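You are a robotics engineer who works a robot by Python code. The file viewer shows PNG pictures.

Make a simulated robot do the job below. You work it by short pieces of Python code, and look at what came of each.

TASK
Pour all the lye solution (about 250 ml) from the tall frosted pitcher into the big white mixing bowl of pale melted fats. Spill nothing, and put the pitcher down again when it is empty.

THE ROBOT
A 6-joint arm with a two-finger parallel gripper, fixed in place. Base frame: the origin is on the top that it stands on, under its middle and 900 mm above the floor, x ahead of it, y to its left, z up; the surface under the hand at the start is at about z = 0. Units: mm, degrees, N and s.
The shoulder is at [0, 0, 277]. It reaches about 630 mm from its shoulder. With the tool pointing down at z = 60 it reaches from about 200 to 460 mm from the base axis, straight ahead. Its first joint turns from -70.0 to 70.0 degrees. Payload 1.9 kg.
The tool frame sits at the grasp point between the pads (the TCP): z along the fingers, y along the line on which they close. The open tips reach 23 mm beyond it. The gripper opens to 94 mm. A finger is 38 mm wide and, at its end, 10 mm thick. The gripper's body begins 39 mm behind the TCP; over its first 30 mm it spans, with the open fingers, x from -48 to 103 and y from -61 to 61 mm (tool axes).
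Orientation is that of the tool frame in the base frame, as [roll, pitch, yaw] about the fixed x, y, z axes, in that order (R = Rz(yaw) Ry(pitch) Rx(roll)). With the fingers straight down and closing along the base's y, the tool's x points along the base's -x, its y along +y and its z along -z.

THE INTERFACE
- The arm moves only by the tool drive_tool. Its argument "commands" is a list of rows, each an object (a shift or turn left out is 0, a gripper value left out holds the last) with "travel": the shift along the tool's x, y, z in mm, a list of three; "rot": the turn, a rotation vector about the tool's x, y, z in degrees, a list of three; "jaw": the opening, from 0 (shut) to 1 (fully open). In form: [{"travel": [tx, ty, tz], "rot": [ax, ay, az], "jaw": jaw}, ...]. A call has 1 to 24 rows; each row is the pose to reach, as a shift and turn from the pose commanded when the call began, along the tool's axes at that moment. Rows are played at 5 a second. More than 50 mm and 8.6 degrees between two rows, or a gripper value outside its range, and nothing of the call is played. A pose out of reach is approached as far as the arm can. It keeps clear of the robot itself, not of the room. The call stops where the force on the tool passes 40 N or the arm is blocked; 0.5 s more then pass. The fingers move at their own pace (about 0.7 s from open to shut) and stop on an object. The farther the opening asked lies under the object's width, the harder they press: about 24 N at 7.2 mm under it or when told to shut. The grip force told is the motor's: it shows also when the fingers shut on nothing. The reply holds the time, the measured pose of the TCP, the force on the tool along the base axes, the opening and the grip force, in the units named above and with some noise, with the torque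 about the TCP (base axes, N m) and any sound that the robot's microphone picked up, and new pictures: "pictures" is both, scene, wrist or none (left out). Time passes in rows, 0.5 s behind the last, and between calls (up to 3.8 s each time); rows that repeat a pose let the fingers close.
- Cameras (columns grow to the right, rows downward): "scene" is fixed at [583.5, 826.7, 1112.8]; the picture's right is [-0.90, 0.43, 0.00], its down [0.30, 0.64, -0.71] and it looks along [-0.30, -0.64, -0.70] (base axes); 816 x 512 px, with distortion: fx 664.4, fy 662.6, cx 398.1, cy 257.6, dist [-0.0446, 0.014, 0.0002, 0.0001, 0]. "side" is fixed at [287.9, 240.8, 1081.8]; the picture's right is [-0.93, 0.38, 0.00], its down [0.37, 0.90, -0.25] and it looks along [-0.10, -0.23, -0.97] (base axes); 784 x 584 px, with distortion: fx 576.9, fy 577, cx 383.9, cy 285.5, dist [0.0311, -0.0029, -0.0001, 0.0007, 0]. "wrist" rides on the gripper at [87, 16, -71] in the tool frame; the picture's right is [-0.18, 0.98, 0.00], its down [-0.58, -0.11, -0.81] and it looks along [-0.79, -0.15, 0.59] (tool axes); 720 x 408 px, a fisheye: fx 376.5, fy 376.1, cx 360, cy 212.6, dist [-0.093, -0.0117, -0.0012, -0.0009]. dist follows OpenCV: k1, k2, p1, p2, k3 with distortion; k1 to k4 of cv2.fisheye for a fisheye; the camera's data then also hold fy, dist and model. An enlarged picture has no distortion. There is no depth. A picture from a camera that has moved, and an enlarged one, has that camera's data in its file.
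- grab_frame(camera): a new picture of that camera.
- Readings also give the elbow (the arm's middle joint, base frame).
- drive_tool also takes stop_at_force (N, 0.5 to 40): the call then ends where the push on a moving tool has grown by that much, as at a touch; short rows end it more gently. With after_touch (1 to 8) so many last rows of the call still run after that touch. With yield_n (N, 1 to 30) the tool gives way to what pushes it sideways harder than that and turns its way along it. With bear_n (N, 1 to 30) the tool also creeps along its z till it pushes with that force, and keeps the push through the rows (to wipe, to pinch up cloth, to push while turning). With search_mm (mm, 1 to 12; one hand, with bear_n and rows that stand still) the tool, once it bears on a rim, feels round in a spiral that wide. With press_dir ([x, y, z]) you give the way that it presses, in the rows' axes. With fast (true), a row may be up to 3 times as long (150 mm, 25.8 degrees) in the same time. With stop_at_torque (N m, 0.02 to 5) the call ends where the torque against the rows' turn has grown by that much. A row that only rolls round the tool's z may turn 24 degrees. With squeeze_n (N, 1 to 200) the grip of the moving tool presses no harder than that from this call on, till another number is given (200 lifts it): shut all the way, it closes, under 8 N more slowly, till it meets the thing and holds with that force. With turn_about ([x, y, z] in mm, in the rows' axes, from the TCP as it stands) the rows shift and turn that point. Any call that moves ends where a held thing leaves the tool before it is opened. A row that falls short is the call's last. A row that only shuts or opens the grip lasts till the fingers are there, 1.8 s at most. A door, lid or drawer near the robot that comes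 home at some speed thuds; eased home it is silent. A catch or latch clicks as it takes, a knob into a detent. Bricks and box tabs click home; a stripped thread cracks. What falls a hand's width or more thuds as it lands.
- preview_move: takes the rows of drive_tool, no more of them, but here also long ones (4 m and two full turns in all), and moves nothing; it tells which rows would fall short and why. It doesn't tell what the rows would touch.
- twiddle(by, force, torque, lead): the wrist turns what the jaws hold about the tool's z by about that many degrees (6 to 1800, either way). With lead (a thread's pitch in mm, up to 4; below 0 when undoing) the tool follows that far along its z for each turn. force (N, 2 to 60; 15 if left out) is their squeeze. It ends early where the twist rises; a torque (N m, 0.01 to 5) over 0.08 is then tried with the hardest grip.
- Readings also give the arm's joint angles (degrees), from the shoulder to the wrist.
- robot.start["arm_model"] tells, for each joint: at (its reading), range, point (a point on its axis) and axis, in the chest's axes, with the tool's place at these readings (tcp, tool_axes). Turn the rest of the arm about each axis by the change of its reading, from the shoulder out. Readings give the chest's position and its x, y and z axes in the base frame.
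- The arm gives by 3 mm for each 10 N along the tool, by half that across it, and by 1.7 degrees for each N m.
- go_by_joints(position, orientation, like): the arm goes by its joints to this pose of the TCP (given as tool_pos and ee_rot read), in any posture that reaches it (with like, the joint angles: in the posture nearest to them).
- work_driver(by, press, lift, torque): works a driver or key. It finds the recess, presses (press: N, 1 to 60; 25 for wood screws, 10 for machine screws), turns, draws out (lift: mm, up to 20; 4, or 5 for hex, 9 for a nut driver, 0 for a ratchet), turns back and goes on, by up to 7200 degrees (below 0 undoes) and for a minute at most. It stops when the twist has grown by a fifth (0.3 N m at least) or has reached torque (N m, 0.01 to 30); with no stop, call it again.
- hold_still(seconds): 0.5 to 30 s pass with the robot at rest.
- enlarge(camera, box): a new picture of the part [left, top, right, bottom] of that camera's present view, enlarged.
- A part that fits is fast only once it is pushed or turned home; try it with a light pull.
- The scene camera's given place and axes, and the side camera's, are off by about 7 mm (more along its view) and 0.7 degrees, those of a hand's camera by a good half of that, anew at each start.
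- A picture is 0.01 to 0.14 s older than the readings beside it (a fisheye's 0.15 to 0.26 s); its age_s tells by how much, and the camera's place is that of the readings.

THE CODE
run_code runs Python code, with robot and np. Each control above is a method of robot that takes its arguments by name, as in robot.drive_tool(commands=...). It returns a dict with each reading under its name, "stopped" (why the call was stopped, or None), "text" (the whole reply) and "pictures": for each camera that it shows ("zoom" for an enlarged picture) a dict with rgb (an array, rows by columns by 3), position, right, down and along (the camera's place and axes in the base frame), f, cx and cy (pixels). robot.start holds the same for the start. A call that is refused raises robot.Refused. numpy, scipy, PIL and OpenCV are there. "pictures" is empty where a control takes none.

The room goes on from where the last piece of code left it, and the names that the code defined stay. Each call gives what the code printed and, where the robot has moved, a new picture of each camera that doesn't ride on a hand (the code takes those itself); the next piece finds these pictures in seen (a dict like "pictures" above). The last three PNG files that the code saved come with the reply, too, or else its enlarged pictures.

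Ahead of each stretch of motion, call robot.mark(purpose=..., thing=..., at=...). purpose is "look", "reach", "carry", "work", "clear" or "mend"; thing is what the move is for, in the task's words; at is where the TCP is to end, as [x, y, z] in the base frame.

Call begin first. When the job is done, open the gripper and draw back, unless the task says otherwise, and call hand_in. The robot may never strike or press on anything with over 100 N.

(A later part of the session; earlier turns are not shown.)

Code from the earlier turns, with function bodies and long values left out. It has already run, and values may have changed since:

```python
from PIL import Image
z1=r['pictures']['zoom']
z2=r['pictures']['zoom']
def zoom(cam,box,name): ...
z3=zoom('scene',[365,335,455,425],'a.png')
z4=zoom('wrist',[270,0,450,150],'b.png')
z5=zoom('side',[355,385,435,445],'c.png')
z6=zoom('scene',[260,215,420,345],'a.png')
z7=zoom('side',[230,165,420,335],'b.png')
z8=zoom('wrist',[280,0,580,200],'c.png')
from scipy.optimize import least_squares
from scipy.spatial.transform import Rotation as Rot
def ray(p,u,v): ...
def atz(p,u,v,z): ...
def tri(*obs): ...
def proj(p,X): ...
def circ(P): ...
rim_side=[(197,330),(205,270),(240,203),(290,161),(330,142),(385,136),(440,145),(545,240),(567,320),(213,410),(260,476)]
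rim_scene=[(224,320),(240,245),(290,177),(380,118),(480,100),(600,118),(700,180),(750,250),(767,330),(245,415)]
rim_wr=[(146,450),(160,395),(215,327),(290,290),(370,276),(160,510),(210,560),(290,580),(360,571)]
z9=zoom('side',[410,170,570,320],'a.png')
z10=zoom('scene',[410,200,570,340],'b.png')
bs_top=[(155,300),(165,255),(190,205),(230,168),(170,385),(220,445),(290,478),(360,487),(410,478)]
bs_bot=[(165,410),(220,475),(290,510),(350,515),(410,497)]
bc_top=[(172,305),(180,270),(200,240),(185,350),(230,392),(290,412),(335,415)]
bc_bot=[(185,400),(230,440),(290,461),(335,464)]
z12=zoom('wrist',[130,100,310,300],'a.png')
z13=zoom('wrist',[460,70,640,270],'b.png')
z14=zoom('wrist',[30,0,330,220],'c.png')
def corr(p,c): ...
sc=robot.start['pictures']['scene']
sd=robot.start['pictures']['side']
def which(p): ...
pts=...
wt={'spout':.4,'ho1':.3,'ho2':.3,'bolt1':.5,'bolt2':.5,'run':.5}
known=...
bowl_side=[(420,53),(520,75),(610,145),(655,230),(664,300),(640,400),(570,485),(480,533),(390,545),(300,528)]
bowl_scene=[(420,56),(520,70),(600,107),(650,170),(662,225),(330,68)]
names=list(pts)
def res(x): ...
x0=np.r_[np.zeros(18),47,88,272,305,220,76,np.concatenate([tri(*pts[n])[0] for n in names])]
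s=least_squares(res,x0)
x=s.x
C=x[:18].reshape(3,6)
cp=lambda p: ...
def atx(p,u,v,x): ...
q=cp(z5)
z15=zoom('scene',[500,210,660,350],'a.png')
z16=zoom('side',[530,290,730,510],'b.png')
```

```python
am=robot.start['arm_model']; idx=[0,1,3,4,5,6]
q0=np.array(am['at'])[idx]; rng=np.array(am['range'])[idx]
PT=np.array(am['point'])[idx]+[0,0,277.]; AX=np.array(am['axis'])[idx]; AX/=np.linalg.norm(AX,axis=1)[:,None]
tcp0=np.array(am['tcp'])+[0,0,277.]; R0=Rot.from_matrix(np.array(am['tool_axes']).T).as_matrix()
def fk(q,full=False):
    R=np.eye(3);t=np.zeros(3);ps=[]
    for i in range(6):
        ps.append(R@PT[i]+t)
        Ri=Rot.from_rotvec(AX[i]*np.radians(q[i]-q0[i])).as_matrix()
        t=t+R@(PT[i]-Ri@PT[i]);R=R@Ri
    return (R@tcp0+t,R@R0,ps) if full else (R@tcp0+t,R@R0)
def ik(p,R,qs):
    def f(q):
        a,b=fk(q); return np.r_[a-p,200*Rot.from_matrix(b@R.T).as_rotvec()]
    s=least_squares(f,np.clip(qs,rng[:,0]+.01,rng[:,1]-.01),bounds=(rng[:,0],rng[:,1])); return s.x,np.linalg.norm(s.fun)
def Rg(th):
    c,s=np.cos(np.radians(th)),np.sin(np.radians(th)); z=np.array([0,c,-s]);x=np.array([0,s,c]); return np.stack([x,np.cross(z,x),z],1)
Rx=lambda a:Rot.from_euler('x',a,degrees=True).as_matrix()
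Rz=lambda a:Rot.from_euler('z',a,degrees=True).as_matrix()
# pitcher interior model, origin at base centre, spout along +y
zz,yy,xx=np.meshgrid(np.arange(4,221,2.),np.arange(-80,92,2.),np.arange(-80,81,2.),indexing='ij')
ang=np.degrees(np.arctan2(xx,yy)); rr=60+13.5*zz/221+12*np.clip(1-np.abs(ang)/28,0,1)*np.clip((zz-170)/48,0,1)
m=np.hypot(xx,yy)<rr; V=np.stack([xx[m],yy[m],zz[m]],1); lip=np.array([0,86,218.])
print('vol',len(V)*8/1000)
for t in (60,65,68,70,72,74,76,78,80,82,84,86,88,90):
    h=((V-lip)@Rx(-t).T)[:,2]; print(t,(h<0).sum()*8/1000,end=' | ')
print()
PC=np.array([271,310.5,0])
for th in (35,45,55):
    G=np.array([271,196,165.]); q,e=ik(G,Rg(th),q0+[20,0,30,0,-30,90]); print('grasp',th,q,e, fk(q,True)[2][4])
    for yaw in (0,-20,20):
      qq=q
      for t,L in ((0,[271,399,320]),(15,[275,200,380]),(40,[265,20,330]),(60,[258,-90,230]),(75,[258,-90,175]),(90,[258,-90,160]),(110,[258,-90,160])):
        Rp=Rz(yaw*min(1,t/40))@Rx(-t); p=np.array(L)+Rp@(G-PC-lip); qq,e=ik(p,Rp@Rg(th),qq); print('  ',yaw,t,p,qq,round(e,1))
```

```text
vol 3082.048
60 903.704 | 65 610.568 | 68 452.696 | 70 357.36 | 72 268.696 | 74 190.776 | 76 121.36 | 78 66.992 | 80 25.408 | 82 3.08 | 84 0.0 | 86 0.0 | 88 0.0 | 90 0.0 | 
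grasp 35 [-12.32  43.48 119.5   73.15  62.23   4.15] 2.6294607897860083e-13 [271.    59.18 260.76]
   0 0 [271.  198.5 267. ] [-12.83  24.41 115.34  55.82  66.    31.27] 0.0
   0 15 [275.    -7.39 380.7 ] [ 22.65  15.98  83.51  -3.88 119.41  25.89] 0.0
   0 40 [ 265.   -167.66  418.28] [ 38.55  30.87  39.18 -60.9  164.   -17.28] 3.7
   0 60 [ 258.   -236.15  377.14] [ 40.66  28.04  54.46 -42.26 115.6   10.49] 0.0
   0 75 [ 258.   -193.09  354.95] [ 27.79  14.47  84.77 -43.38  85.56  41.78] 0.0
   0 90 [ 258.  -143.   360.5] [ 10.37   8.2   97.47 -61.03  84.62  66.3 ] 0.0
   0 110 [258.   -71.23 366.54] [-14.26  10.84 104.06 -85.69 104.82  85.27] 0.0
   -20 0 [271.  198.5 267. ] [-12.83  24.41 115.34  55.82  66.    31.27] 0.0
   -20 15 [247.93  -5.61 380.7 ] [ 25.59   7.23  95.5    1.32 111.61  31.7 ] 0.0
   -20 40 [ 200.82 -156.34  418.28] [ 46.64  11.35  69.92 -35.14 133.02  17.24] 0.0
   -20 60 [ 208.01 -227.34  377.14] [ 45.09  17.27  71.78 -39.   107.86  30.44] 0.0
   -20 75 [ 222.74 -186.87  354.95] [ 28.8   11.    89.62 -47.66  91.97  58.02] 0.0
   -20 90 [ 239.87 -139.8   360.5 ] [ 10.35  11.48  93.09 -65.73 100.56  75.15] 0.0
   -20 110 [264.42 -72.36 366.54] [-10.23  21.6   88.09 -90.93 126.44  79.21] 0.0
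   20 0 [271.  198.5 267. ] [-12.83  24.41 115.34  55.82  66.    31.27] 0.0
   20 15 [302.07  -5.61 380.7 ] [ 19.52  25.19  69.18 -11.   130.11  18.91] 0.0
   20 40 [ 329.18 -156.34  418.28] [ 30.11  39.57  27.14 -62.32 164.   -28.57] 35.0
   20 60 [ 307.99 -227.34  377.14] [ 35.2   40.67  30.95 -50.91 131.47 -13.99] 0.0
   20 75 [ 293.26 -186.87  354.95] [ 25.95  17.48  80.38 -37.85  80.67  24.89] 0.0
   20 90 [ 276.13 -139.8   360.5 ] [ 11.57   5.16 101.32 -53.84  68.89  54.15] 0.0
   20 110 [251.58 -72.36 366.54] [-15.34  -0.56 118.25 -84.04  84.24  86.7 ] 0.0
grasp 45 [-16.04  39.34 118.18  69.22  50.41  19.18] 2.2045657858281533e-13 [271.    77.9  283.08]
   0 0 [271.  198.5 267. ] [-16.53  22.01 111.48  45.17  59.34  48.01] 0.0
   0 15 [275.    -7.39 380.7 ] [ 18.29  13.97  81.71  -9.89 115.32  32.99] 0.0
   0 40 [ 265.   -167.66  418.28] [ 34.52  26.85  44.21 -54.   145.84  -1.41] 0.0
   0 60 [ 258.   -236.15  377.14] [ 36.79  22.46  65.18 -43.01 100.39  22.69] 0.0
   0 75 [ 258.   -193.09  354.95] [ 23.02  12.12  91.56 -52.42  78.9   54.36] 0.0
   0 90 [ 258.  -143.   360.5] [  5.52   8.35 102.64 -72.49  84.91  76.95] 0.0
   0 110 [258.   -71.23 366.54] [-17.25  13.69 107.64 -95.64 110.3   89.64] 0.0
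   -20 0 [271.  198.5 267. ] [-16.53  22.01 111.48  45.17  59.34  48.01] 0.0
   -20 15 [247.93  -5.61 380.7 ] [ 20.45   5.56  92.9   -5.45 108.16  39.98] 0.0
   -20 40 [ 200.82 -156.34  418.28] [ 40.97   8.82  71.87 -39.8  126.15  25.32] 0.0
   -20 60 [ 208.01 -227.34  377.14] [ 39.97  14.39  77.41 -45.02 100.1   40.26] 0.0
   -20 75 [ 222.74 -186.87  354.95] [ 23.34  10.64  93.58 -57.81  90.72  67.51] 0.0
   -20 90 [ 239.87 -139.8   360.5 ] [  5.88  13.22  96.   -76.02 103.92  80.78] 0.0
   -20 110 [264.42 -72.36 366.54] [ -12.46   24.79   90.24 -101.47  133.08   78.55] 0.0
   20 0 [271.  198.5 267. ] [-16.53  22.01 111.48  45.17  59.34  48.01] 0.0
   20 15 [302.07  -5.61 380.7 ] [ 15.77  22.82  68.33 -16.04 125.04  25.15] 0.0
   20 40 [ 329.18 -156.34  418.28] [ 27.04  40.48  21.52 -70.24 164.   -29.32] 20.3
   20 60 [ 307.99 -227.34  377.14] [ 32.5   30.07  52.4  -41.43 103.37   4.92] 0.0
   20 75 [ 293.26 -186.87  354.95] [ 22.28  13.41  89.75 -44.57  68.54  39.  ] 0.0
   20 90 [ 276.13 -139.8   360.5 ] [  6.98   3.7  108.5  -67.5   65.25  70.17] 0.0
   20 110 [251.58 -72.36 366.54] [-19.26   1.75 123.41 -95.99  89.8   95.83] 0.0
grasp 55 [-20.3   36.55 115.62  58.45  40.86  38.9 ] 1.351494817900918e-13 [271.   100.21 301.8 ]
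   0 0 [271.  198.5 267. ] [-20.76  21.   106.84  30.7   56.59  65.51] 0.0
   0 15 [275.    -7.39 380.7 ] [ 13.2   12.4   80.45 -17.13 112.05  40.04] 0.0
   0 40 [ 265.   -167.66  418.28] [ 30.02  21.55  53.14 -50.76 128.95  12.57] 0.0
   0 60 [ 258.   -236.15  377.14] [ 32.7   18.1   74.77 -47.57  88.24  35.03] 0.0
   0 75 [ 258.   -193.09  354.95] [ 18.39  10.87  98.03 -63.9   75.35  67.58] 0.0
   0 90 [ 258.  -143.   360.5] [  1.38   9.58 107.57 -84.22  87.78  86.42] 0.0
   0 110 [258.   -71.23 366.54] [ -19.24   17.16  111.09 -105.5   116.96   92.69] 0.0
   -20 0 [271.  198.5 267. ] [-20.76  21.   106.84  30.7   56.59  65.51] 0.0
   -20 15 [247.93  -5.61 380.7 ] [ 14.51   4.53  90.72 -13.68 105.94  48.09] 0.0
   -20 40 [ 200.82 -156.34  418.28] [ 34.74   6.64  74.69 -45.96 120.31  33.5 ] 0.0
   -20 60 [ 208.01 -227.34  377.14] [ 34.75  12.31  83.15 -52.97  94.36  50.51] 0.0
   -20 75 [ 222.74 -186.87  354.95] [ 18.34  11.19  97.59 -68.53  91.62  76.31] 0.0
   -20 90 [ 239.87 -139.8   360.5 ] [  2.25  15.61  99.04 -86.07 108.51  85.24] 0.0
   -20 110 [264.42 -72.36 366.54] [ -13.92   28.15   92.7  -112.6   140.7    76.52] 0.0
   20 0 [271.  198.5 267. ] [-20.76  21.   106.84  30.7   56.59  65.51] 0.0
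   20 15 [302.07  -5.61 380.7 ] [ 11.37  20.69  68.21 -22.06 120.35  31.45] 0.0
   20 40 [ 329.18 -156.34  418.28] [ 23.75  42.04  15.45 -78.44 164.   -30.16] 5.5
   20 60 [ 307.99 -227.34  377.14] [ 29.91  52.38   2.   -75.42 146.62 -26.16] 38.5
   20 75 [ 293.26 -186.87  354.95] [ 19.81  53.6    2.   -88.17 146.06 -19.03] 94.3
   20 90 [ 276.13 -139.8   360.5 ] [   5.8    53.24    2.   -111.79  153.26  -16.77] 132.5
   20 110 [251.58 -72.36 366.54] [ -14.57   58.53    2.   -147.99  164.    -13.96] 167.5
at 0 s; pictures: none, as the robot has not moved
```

```python
def aty(p,u,v,y):
    o,d=ray(p,u,v); return o+d*(y-o[1])/d[1]
print('pad',aty(cp(z12),457,170,214.8),aty(cp(z12),330,560,214.8),aty(cp(z13),240,540,309))
print('head led',tri((cp(z15),366,101),(cp(z16),373,325)),'lens',tri((cp(z15),320,138),(cp(z16),315,333)))
from scipy.spatial.transform import Slerp
st=robot.start
cmdP=np.array([180.,262.,368.]); cmdR=Rot.from_euler('xyz',[180,0,180],degrees=True).as_matrix()
qcur=q0.copy()
def rows(poses,jaws=None):
    out=[]
    for i,(p,R) in enumerate(poses):
        r={'travel':[float(v) for v in cmdR.T@(p-cmdP)],'rot':[float(v) for v in np.degrees(Rot.from_matrix(cmdR.T@R).as_rotvec())]}
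        if jaws is not None: r['jaw']=float(jaws[i])
        out.append(r)
    return out
def check(poses,qs,P=None,R=None,show=True):
    pp,RR=(cmdP,cmdR) if P is None else (P,R)
    for p,R in poses:
        qn,e=ik(p,R,qs)
        if show: print(p.round(0),'d %.0f a %.1f'%(np.linalg.norm(p-pp),np.degrees(Rot.from_matrix(RR.T@R).magnitude())),qn.round(0),'dq %.0f e %.1f'%(np.abs(qn-qs).max(),e))
        pp,RR,qs=p,R,qn
    return qs
def go(poses,jaws=None,**k):
    global cmdP,cmdR,qcur
    r=robot.drive_tool(commands=rows(poses,jaws),**k)
    if r['stopped'] is None: cmdP,cmdR=poses[-1][0].copy(),poses[-1][1].copy()
    qcur=np.array(r['joint angles'])[idx]
    print(r['text']); return r
def ease(n,a=.3):
    # trapezoid with smooth ramps, n samples in (0,1]
    t=np.linspace(0,1,2001); v=np.minimum(1,np.minimum(t,1-t)/a); v=.5-.5*np.cos(np.pi*v)+.04
    s=np.cumsum(v); s=(s-s[0])/(s[-1]-s[0]); return np.interp(np.arange(1,n+1)/n,t,s)
TH=50; RG=Rg(TH); G=np.array([271.2,196,162.]); PRE=G-60*RG[:,2]
def bez(Ps,s):
    Ps=[np.array(p,float) for p in Ps]
    while len(Ps)>1: Ps=[a*(1-s)+b*s for a,b in zip(Ps[:-1],Ps[1:])]
    return Ps[0]
sl=Slerp([0,1],Rot.from_matrix([cmdR,RG]))
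S=ease(17,.25)
app=[(bez([cmdP,[235,200,368],PRE-75*RG[:,2],PRE],s),sl(s).as_matrix()) for s in S]
check(app,qcur)
for p,R in app[::2]: print('cam',(p+R@[103,16,-71]).round(0),'tips',(p+R@[19,50,23]).round(0),(p+R@[19,-50,23]).round(0))
jaws=[1-(1-.58)*s for s in S]
print(robot.preview_move(commands=rows(app,jaws))['text'])
```

```text
pad [162.49 214.8  345.2 ] [162.07 214.8  397.19] [162.92 309.   396.64]
head led (array([ 50.7 , 315.96, 465.77]), [0.4, 0.4]) lens (array([ 66.92, 312.09, 449.08]), [0.7, 0.7])
[181. 261. 368.] d 2 a 0.6 [-55.  21.  68. -35. 110.  20.] dq 0 e 0.0
[185. 256. 368.] d 6 a 2.3 [-53.  20.  69. -34. 109.  21.] dq 2 e 0.0
[193. 247. 366.] d 13 a 4.9 [-50.  19.  72. -31. 107.  23.] dq 3 e 0.0
[204. 232. 361.] d 18 a 6.9 [-45.  18.  75. -26. 104.  25.] dq 5 e 0.0
[215. 217. 354.] d 21 a 7.5 [-40.  17.  80. -20. 100.  28.] dq 5 e 0.0
[225. 202. 343.] d 21 a 7.5 [-35.  16.  84. -15.  95.  30.] dq 6 e 0.0
[234. 187. 331.] d 21 a 7.5 [-29.  16.  89.  -9.  90.  32.] dq 6 e 0.0
[242. 174. 317.] d 21 a 7.5 [-25.  16.  93.  -4.  85.  33.] dq 6 e 0.0
[250. 163. 302.] d 20 a 7.5 [-20.  17.  98.   2.  81.  34.] dq 6 e 0.0
[256. 154. 286.] d 20 a 7.5 [-17.  18. 101.   8.  76.  35.] dq 6 e 0.0
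[262. 147. 269.] d 18 a 7.5 [-14.  20. 105.  15.  71.  36.] dq 6 e 0.0
[266. 144. 253.] d 17 a 7.5 [-11.  22. 109.  22.  66.  37.] dq 7 e 0.0
[269. 145. 237.] d 16 a 7.5 [-10.  24. 112.  30.  61.  37.] dq 8 e 0.0
[271. 148. 223.] d 15 a 6.9 [-10.  26. 115.  38.  57.  37.] dq 8 e 0.0
[271. 153. 213.] d 11 a 4.8 [-10.  28. 117.  45.  54.  36.] dq 7 e 0.0
[271. 157. 209.] d 5 a 2.3 [-10.  28. 118.  48.  53.  36.] dq 3 e 0.0
[271. 157. 208.] d 1 a 0.6 [-10.  29. 118.  49.  53.  36.] dq 1 e 0.0
cam [ 78. 278. 439.] tips [162. 311. 345.] [161. 211. 345.]
cam [ 96. 271. 442.] tips [179. 299. 346.] [167. 200. 342.]
cam [131. 255. 440.] tips [212. 273. 339.] [177. 180. 329.]
cam [168. 236. 427.] tips [243. 244. 321.] [187. 162. 307.]
cam [205. 216. 407.] tips [271. 217. 295.] [197. 151. 280.]
cam [238. 199. 382.] tips [294. 195. 264.] [206. 150. 252.]
cam [266. 189. 355.] tips [311. 184. 232.] [214. 161. 225.]
cam [284. 189. 334.] tips [320. 185. 208.] [220. 180. 207.]
cam [287. 191. 329.] tips [321. 187. 203.] [221. 187. 203.]
every row is in reach
at 0 s; pictures: scene, side
```

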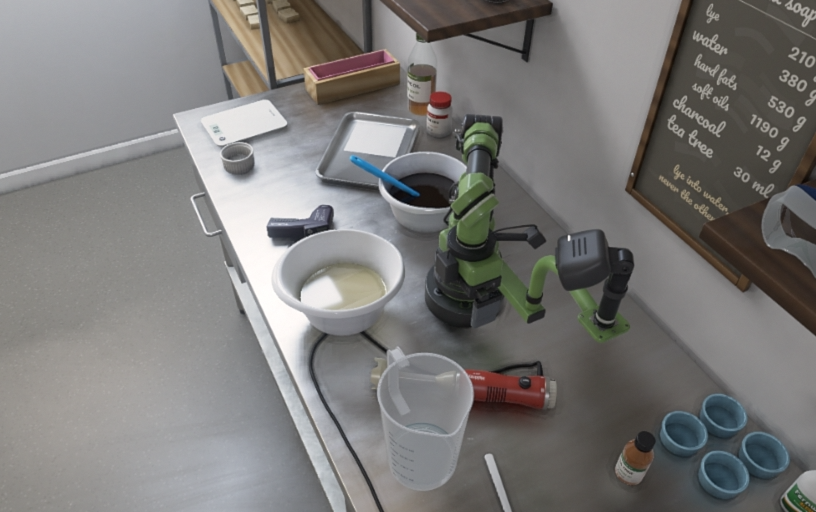

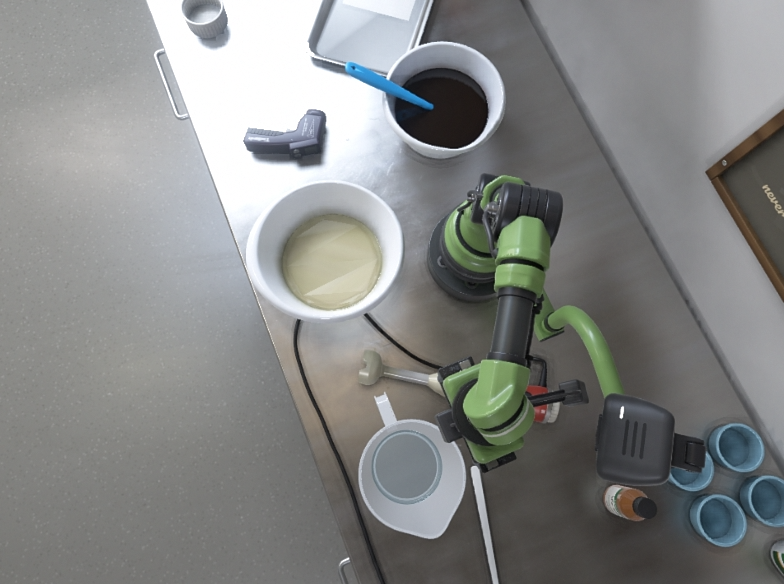

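```python
robot.mark(purpose='reach',thing='handle of the tall frosted pitcher',at=[float(v) for v in G])
r=go(app,jaws,pictures='wrist')
w1=r['pictures']['wrist']; Image.fromarray(w1['rgb']).save('a.png')
z17=zoom('wrist',[250,0,480,230],'b.png')
z18=zoom('scene',[340,270,490,420],'c.png')
```

```text
t: 3.9
tool_pos: [270.3, 155.7, 207.0]
ee_rot: [180.0, -40.0, 90.1]
ft_force: [-0.8, -0.3, -0.2]
torque: [-0.02, 0.0, 0.0]
opening: 54.9
gripper_force: 0.0
joint angles: [-10.4, 28.7, 0.0, 118.6, 49.7, 52.4, 34.8]
elbow: [144.1, 24.0, 492.9]
joints allow a turn about the tool's z of: [130.0, -200.0]
chest position: [0.6, 0.9, 277.3]
chest axes: [[1.0, 0.0, 0.0], [0.0, 1.0, 0.0], [0.0, 0.0, 1.0]]
b.png (720, 720, 3) 950.8 342.2 671.7
c.png (510, 816, 3) 2244.2 350.7 -42.0
at 4 s; pictures: scene, side, a.png, b.png, c.png
```

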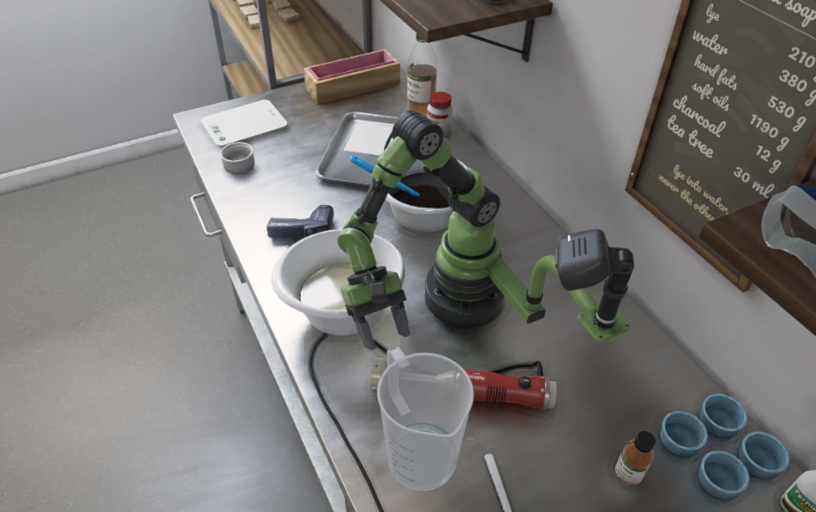

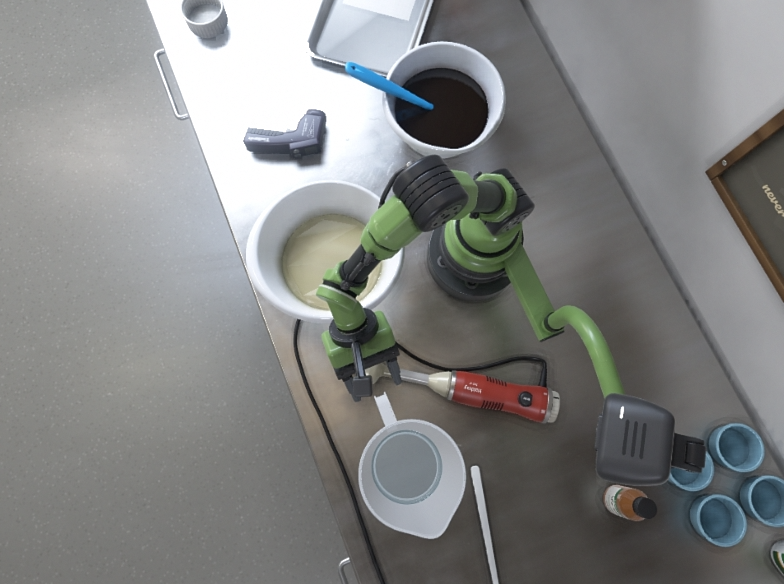

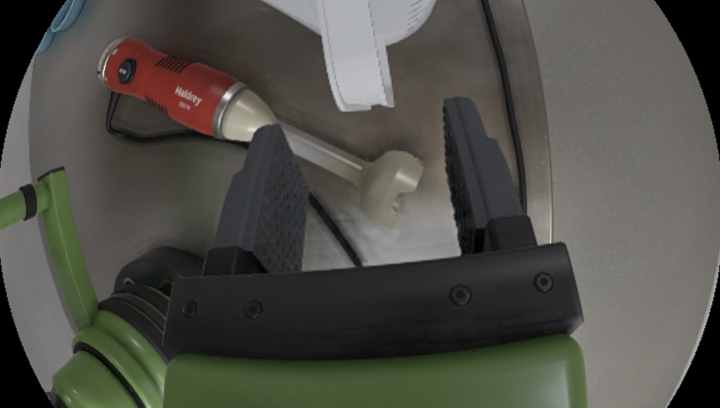

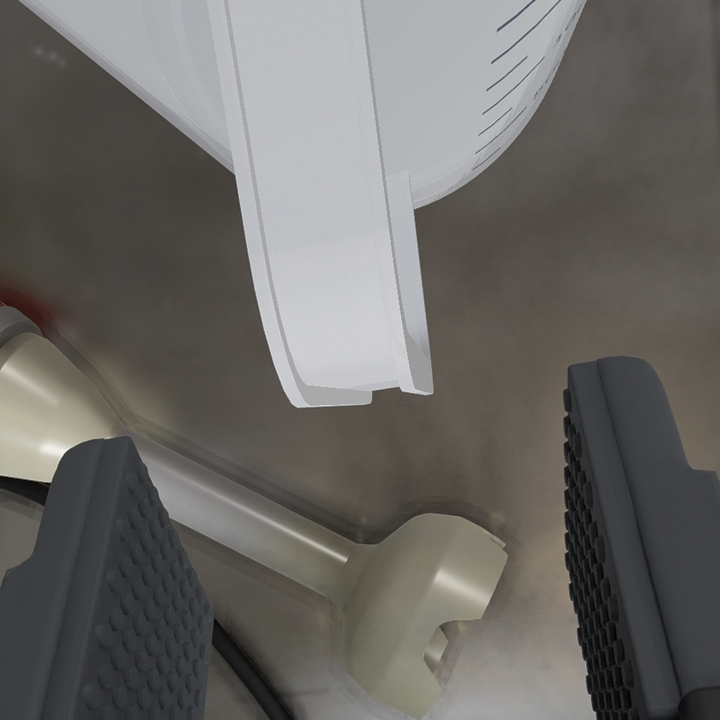

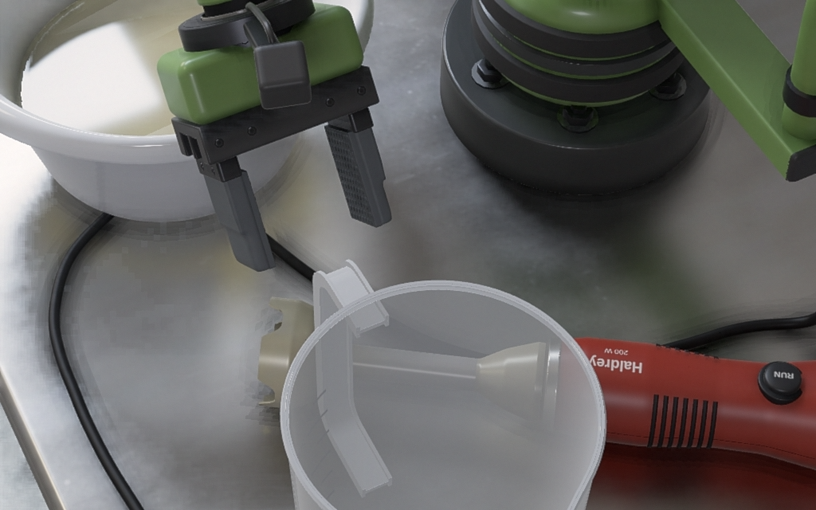

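```python
Rstart=Rot.from_euler('xyz',st['ee_rot'],degrees=True).as_matrix()
def cw(p,r):
    R=Rot.from_euler('xyz',r['ee_rot'],degrees=True).as_matrix()@Rstart.T
    return corr(p,np.r_[R@C[2,:3],R@C[2,3:]])
q=cw(z17,r)
P=np.array(r['tool_pos']);Rm=Rot.from_euler('xyz',r['ee_rot'],degrees=True).as_matrix()
print('tips pred',proj(q,[P+Rm@[18.5,27.4,22.5],P+Rm@[18.5,-27.4,22.5]]),'seen (570,364) (129,436)')
for uv,z in (((207,0),202),((371,0),202),((235,175),201),((389,200),201),((297,407),186),((413,392),186),((433,393),76),((408,172),67)): print(uv,atz(q,*uv,z))
print(tri((q,297,407),(cp(z5),287,71),(cp(z4),141,495)))
print(proj(cp(z18),[P+Rm@[18.5,27.4,22.5],P+Rm@[18.5,-27.4,22.5],P+Rm@[-18.5,-27.4,22.5]]))
```

```text
tips pred [[560.85 362.92]
 [120.81 431.62]] seen (570,364) (129,436)
(207, 0) [262.36 229.03 202.  ]
(371, 0) [280.57 225.59 202.  ]
(235, 175) [262.28 211.11 201.  ]
(389, 200) [279.85 205.41 201.  ]
(297, 407) [263.16 184.68 186.  ]
(413, 392) [279.36 184.32 186.  ]
(433, 393) [279.88 187.89  76.  ]
(408, 172) [279.85 240.46  67.  ]
(array([263.23, 186.76, 182.15]), [2.0, 0.4, 1.7])
[[278.44 262.19]
 [374.97 224.24]
 [350.36 214.82]]
at 4 s; pictures: none, as the robot has not moved
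```

```python
G=np.array([271.3,196,162.5])
S=ease(6,.4); p0=cmdP.copy()
ps=[(p0+(G-p0)*s,RG) for s in S]+[(G,RG)]*4
jw=[.58-.18*s for s in S]+[.4,0,0,0]
r=go(ps,jw,pictures='wrist')
w2=r['pictures']['wrist']; Image.fromarray(w2['rgb']).save('a.png'); rg=r
z19=zoom('wrist',[200,0,520,300],'b.png')
z20=zoom('scene',[340,300,490,500],'c.png')
```

```text
t: 6.4
tool_pos: [269.7, 196.3, 161.0]
ee_rot: [-179.9, -40.0, 90.1]
ft_force: [0.4, 0.7, 0.2]
mean force: [-0.04, -0.1, 0.04]
torque: [0.0, 0.04, 0.02]
opening: 17.7
gripper_force: 23.5
joint angles: [-18.1, 38.3, 0.0, 117.4, 66.1, 45.0, 26.9]
elbow: [171.5, 59.2, 462.9]
joints allow a turn about the tool's z of: [140.0, -200.0]
chest position: [0.6, 0.9, 277.3]
chest axes: [[1.0, 0.0, 0.0], [0.0, 1.0, 0.0], [0.0, 0.0, 1.0]]
b.png (720, 720, 3) 644.1 359.9 515.7
c.png (510, 816, 3) 1676.9 364.9 -107.4
at 6 s; pictures: scene, side, a.png, b.png, c.png
```

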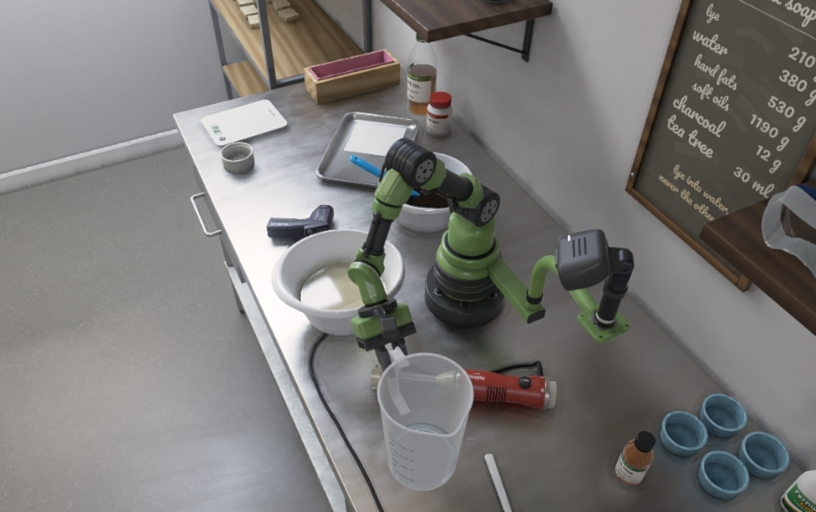

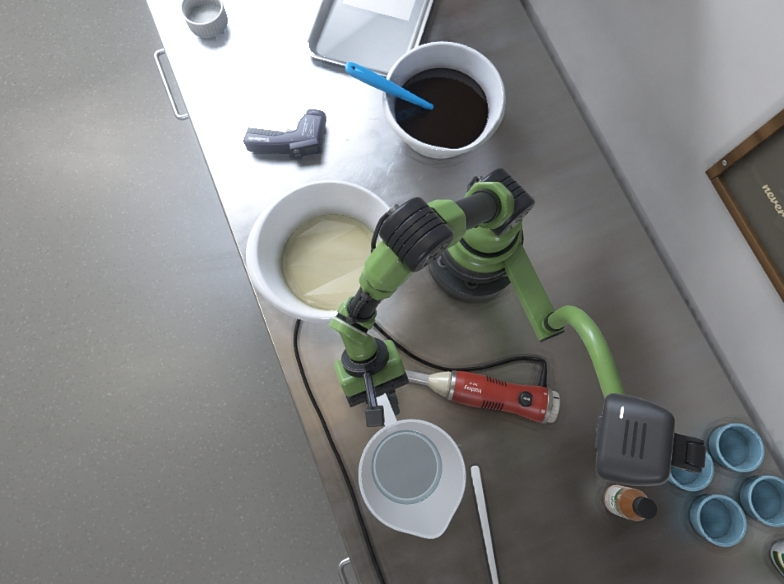

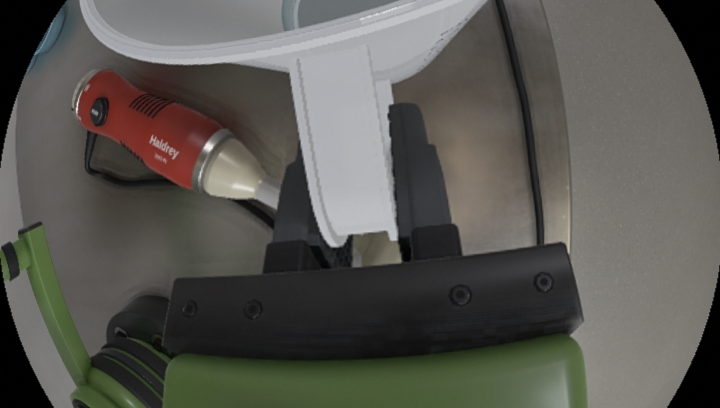

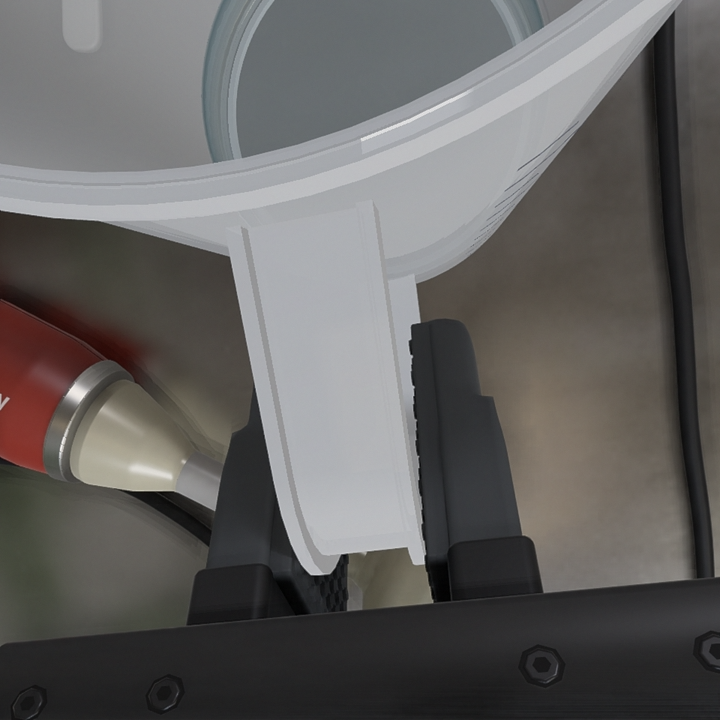

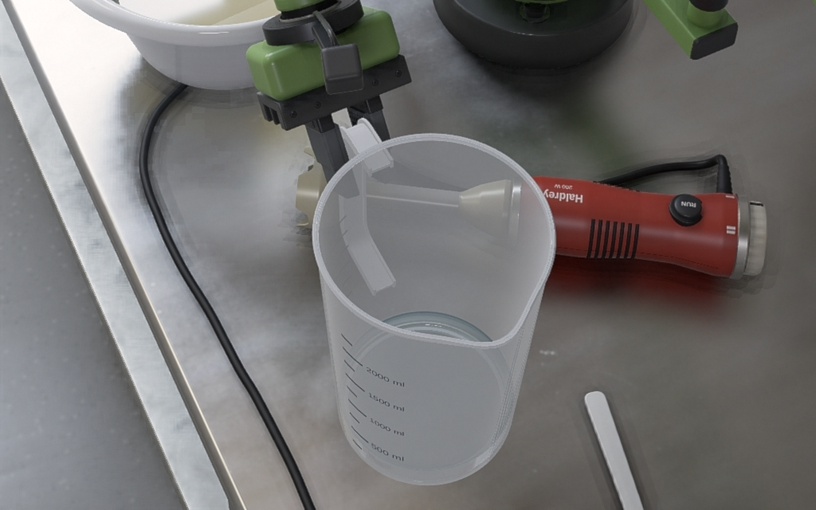

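```python
robot.mark(purpose='carry',thing='tall frosted pitcher of lye solution',at=[271.3,196,232.5])
S=ease(9,.45); p0=cmdP.copy()
ps=[(p0+np.array([0,0,70])*s,RG) for s in S]+[(p0+[0,0,70],RG)]*2
r=go(ps,pictures='wrist')
w3=r['pictures']['wrist']; Image.fromarray(w3['rgb']).save('a.png')
z21=zoom('wrist',[200,0,520,300],'b.png')
z22=zoom('scene',[330,280,490,490],'c.png')
```

```text
t: 8.7
tool_pos: [269.7, 196.7, 230.0]
ee_rot: [179.8, -39.9, 90.1]
ft_force: [0.0, 0.8, -2.7]
mean force: [-0.26, 0.2, -2.68]
torque: [-0.13, 0.0, 0.02]
opening: 17.5
gripper_force: 23.9
joint angles: [-18.3, 26.1, 0.0, 113.7, 47.1, 51.6, 47.7]
elbow: [127.5, 42.9, 498.1]
joints allow a turn about the tool's z of: [120.0, -220.0]
chest position: [0.6, 0.9, 277.3]
chest axes: [[1.0, 0.0, 0.0], [0.0, 1.0, 0.0], [0.0, 0.0, 1.0]]
b.png (720, 720, 3) 644.1 359.9 515.7
c.png (510, 816, 3) 1598.5 379.1 -54.2
at 9 s; pictures: scene, side, a.png, b.png, c.png
```

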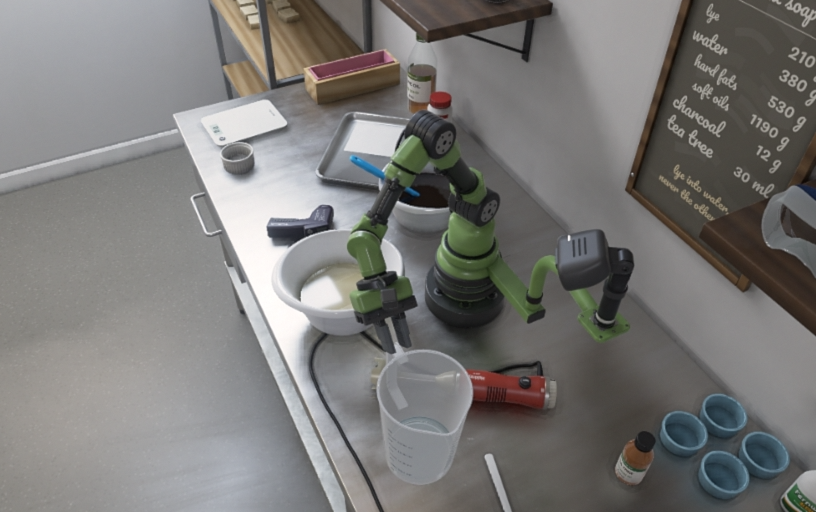

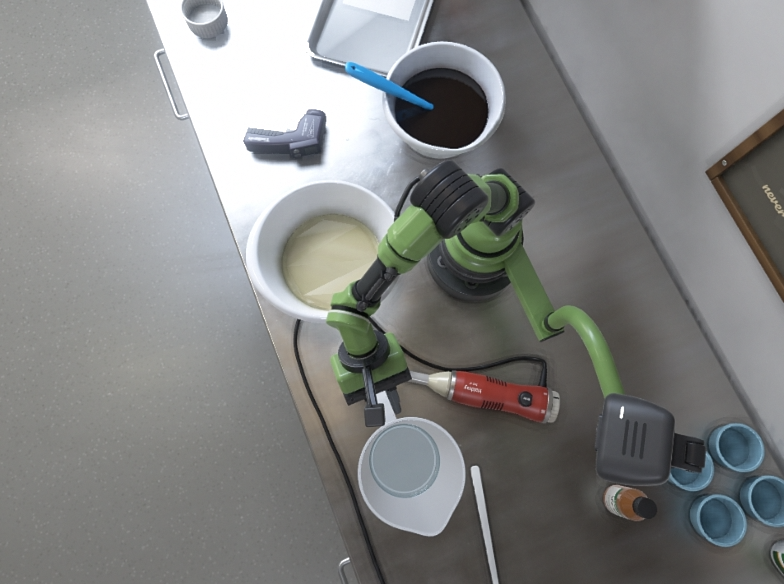

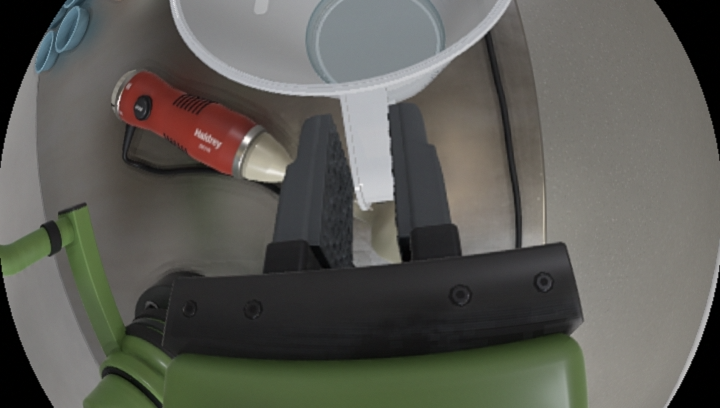

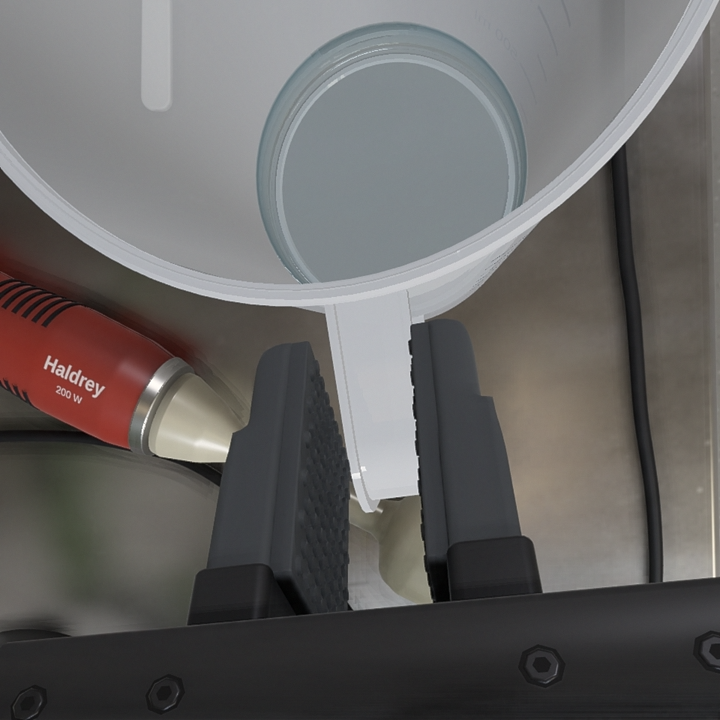

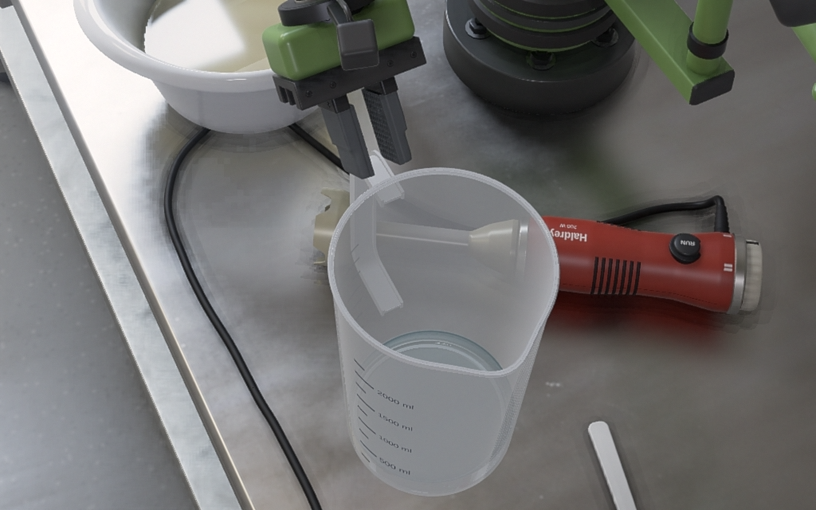

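```python
z23=zoom('wrist',[200,0,520,300],'a.png')
z24=zoom('side',[330,380,500,550],'b.png')
z25=zoom('scene',[360,310,450,420],'c.png')
r=robot.grab_frame(camera='wrist'); print(r['text'])
```

```text
a.png (720, 720, 3) 644.1 359.9 515.7
b.png (585, 784, 3) 2002.3 284.3 -327.4
c.png (510, 816, 3) 3060.2 376.2 -242.4
taken
at 9 s; pictures: a.png, b.png, c.png
```

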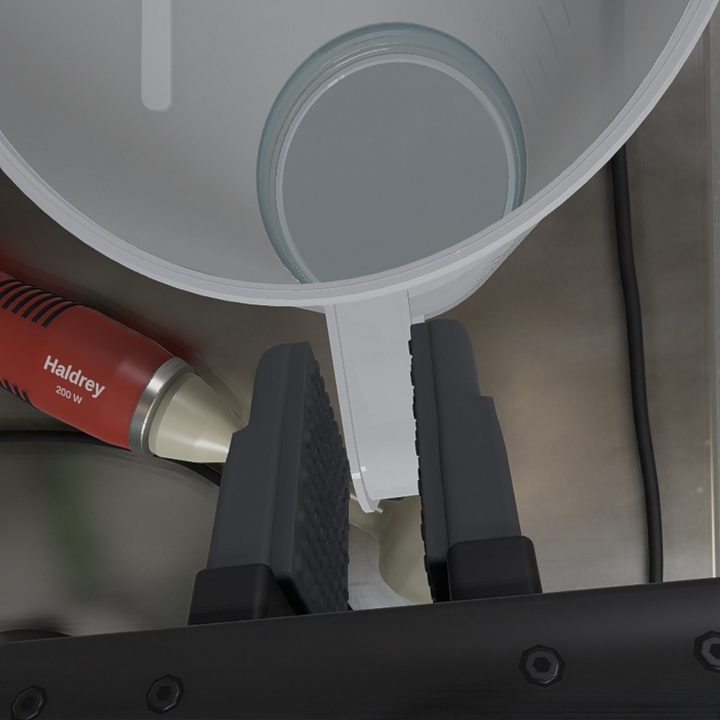

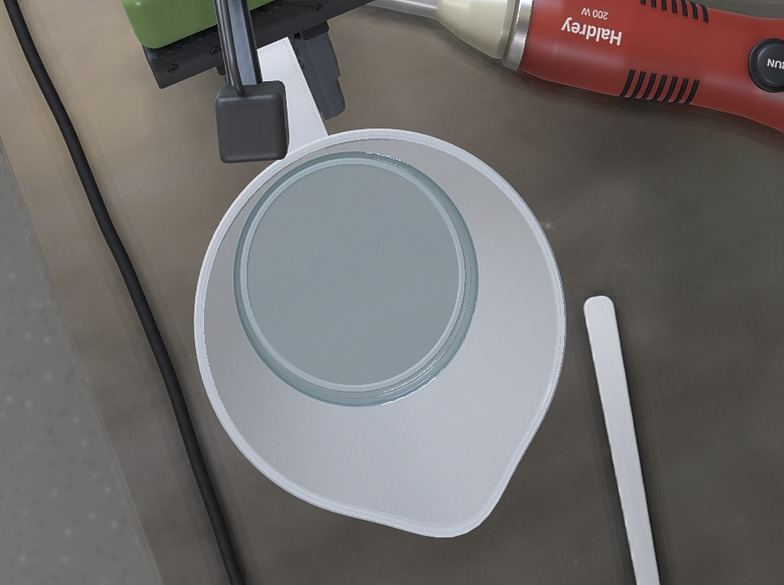

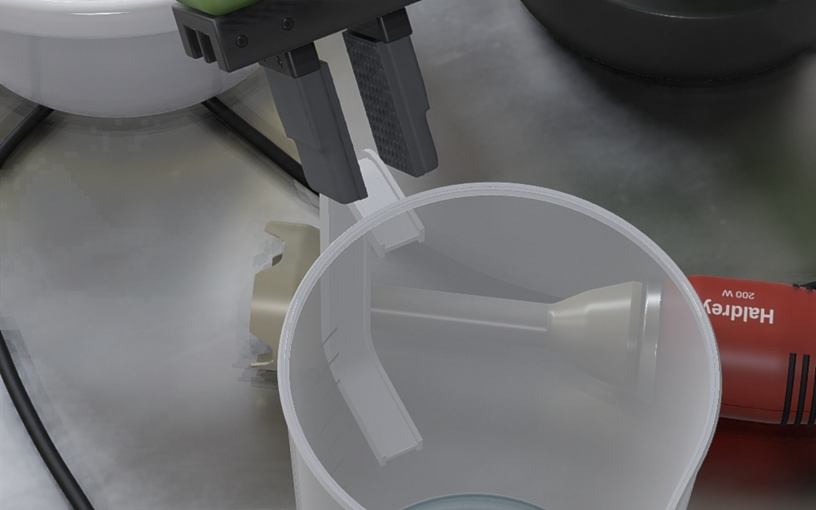

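```python
rr_=[robot.hold_still(seconds=1) for _ in range(3)]
for r in rr_: print(r['tool_pos'],r['ee_rot'],r.get('mean force'),r['ft_force'],r['torque'],r['opening'],r['gripper_force'])
rl=r
z26=zoom('wrist',[200,0,520,300],'a.png')
def fitrim(obs,x0):
    def f(x):
        n=Rot.from_rotvec([x[3],x[4],0]).apply([0,0,1]); c=x[:3]; out=[]
        for p,L in obs:
            for u,v in L:
                o,d=ray(p,u,v); P=o+d*((c-o)@n)/(d@n); out.append(np.linalg.norm(P-c)-76)
        return out
    s=least_squares(f,x0); return s.x[:3],np.degrees(s.x[3:]),np.abs(s.fun).max()
print(fitrim([(cp(z2),rim_side),(cp(z3),rim_scene),(cp(z8),rim_wr)],[271,310,221,0,0]))
print(fitrim([(cp(z24),[(194,320),(203,262),(240,193),(330,135),(385,128),(470,150),(540,222),(566,320),(212,406),(258,469)]),(cp(z25),[(278,375),(300,285),(370,217),(490,182),(600,205),(690,285),(721,380)]),(cw(z23,rl),[(0,170),(100,258),(200,297),(300,306),(410,289),(540,225),(640,130)])],[271,310,221,0,0]))
print('base',circ([atz(cp(z24),*uv,6) for uv in [(246,272),(354,164),(459,274),(354,386)]]))
print(tri((cp(z25),424,230),(cw(z23,rl),327,306)), tri((cp(z25),368,151),(cw(z23,rl),365,505)))
```

```text
[269.7, 196.6, 230.0] [179.9, -39.8, 90.2] [-0.27, 0.52, -3.23] [-0.5, 1.2, -2.9] [-0.05, 0.03, 0.0] 17.5 23.8
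[269.7, 196.6, 230.0] [179.9, -39.8, 90.2] [-0.01, 0.43, -2.98] [-0.1, 0.5, -2.9] [-0.08, 0.01, -0.01] 17.5 24.0
[269.7, 196.6, 230.0] [179.9, -39.8, 90.2] [-0.06, 0.63, -2.85] [0.0, 0.0, -3.0] [-0.1, 0.05, 0.05] 17.5 23.8
a.png (720, 720, 3) 644.1 359.9 515.7
(array([271.18, 310.6 , 221.59]), array([1.73, 0.78]), np.float64(1.6564981262787484))
(array([270.25, 306.14, 221.53]), array([-0.61,  0.64]), np.float64(1.2505956575564596))
base (array([270.46, 297.65,  54.73]), np.float64(0.0))
(array([261.18, 231.57, 201.2 ]), [0.4, 0.4]) (array([262.14, 186.26, 196.43]), [0.8, 0.8])
at 12 s; pictures: scene, side, a.png
```

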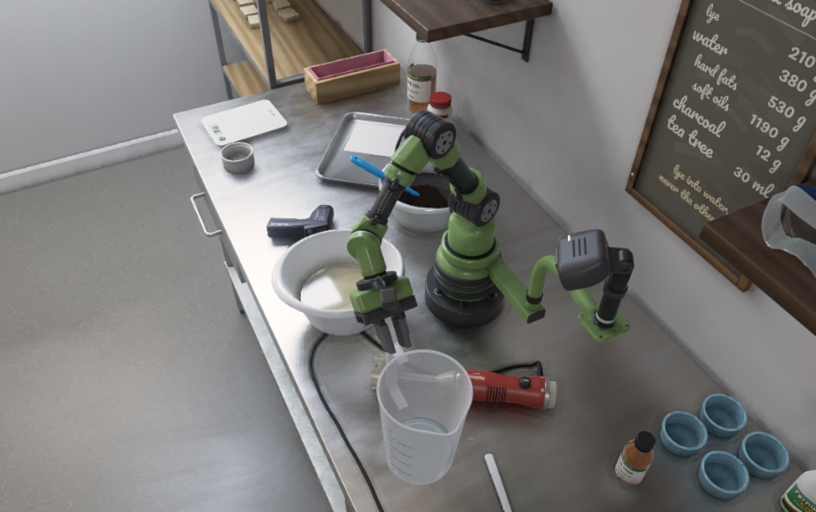

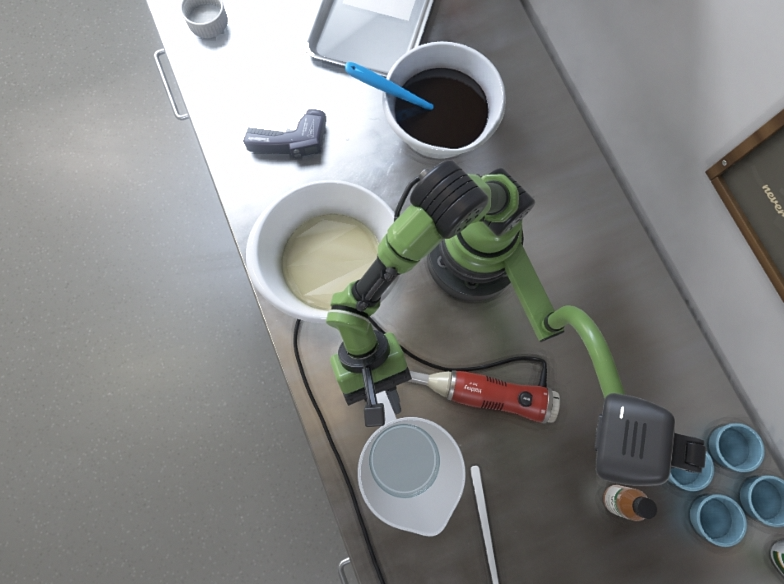

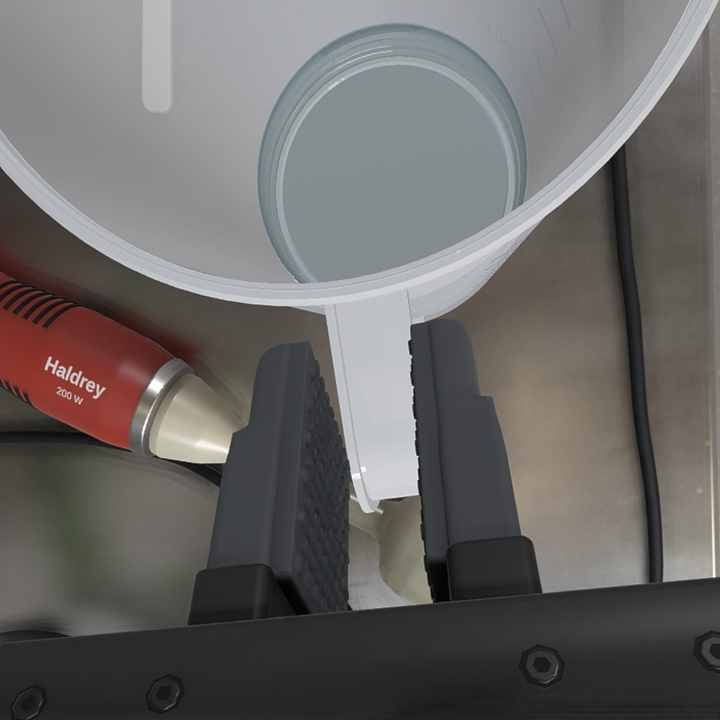

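```python
robot.mark(purpose='mend',thing='tall frosted pitcher that slid in the grip',at=[271.3,196,221])
p0=cmdP.copy()
ps=[(p0+np.array([0,0,-d]),RG) for d in (2,4.5,7,9,11,13)]
r=go(ps,[0]*6,stop_at_force=6,pictures='wrist')
rs=r; print(r['stopped'])
z27=zoom('wrist',[200,0,520,300],'a.png')
z28=zoom('side',[330,380,500,550],'b.png')
z29=zoom('scene',[360,310,450,420],'c.png')
```

```text
t: 13.4
tool_pos: [270.4, 194.3, 223.1]
ee_rot: [179.9, -40.2, 90.0]
ft_force: [0.8, 0.2, 1.1]
torque: [0.05, -0.01, -0.03]
opening: 17.5
gripper_force: 24.2
joint angles: [-17.9, 27.1, 0.0, 114.6, 49.2, 50.8, 45.2]
elbow: [134.4, 43.8, 495.7]
joints allow a turn about the tool's z of: [120.0, -210.0]
chest position: [0.6, 0.9, 277.3]
chest axes: [[1.0, 0.0, 0.0], [0.0, 1.0, 0.0], [0.0, 0.0, 1.0]]
stopped in row 6: the force on the tool changed by as much as was asked; the commanded pose now lies on the row's line, as far along as the tool got
stopped in row 6: the force on the tool changed by as much as was asked; the commanded pose now lies on the row's line, as far along as the tool got
a.png (720, 720, 3) 644.1 359.9 515.7
b.png (585, 784, 3) 2002.3 284.3 -327.4
c.png (510, 816, 3) 3060.2 376.2 -242.4
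at 13 s; pictures: scene, side, a.png, b.png, c.png
```

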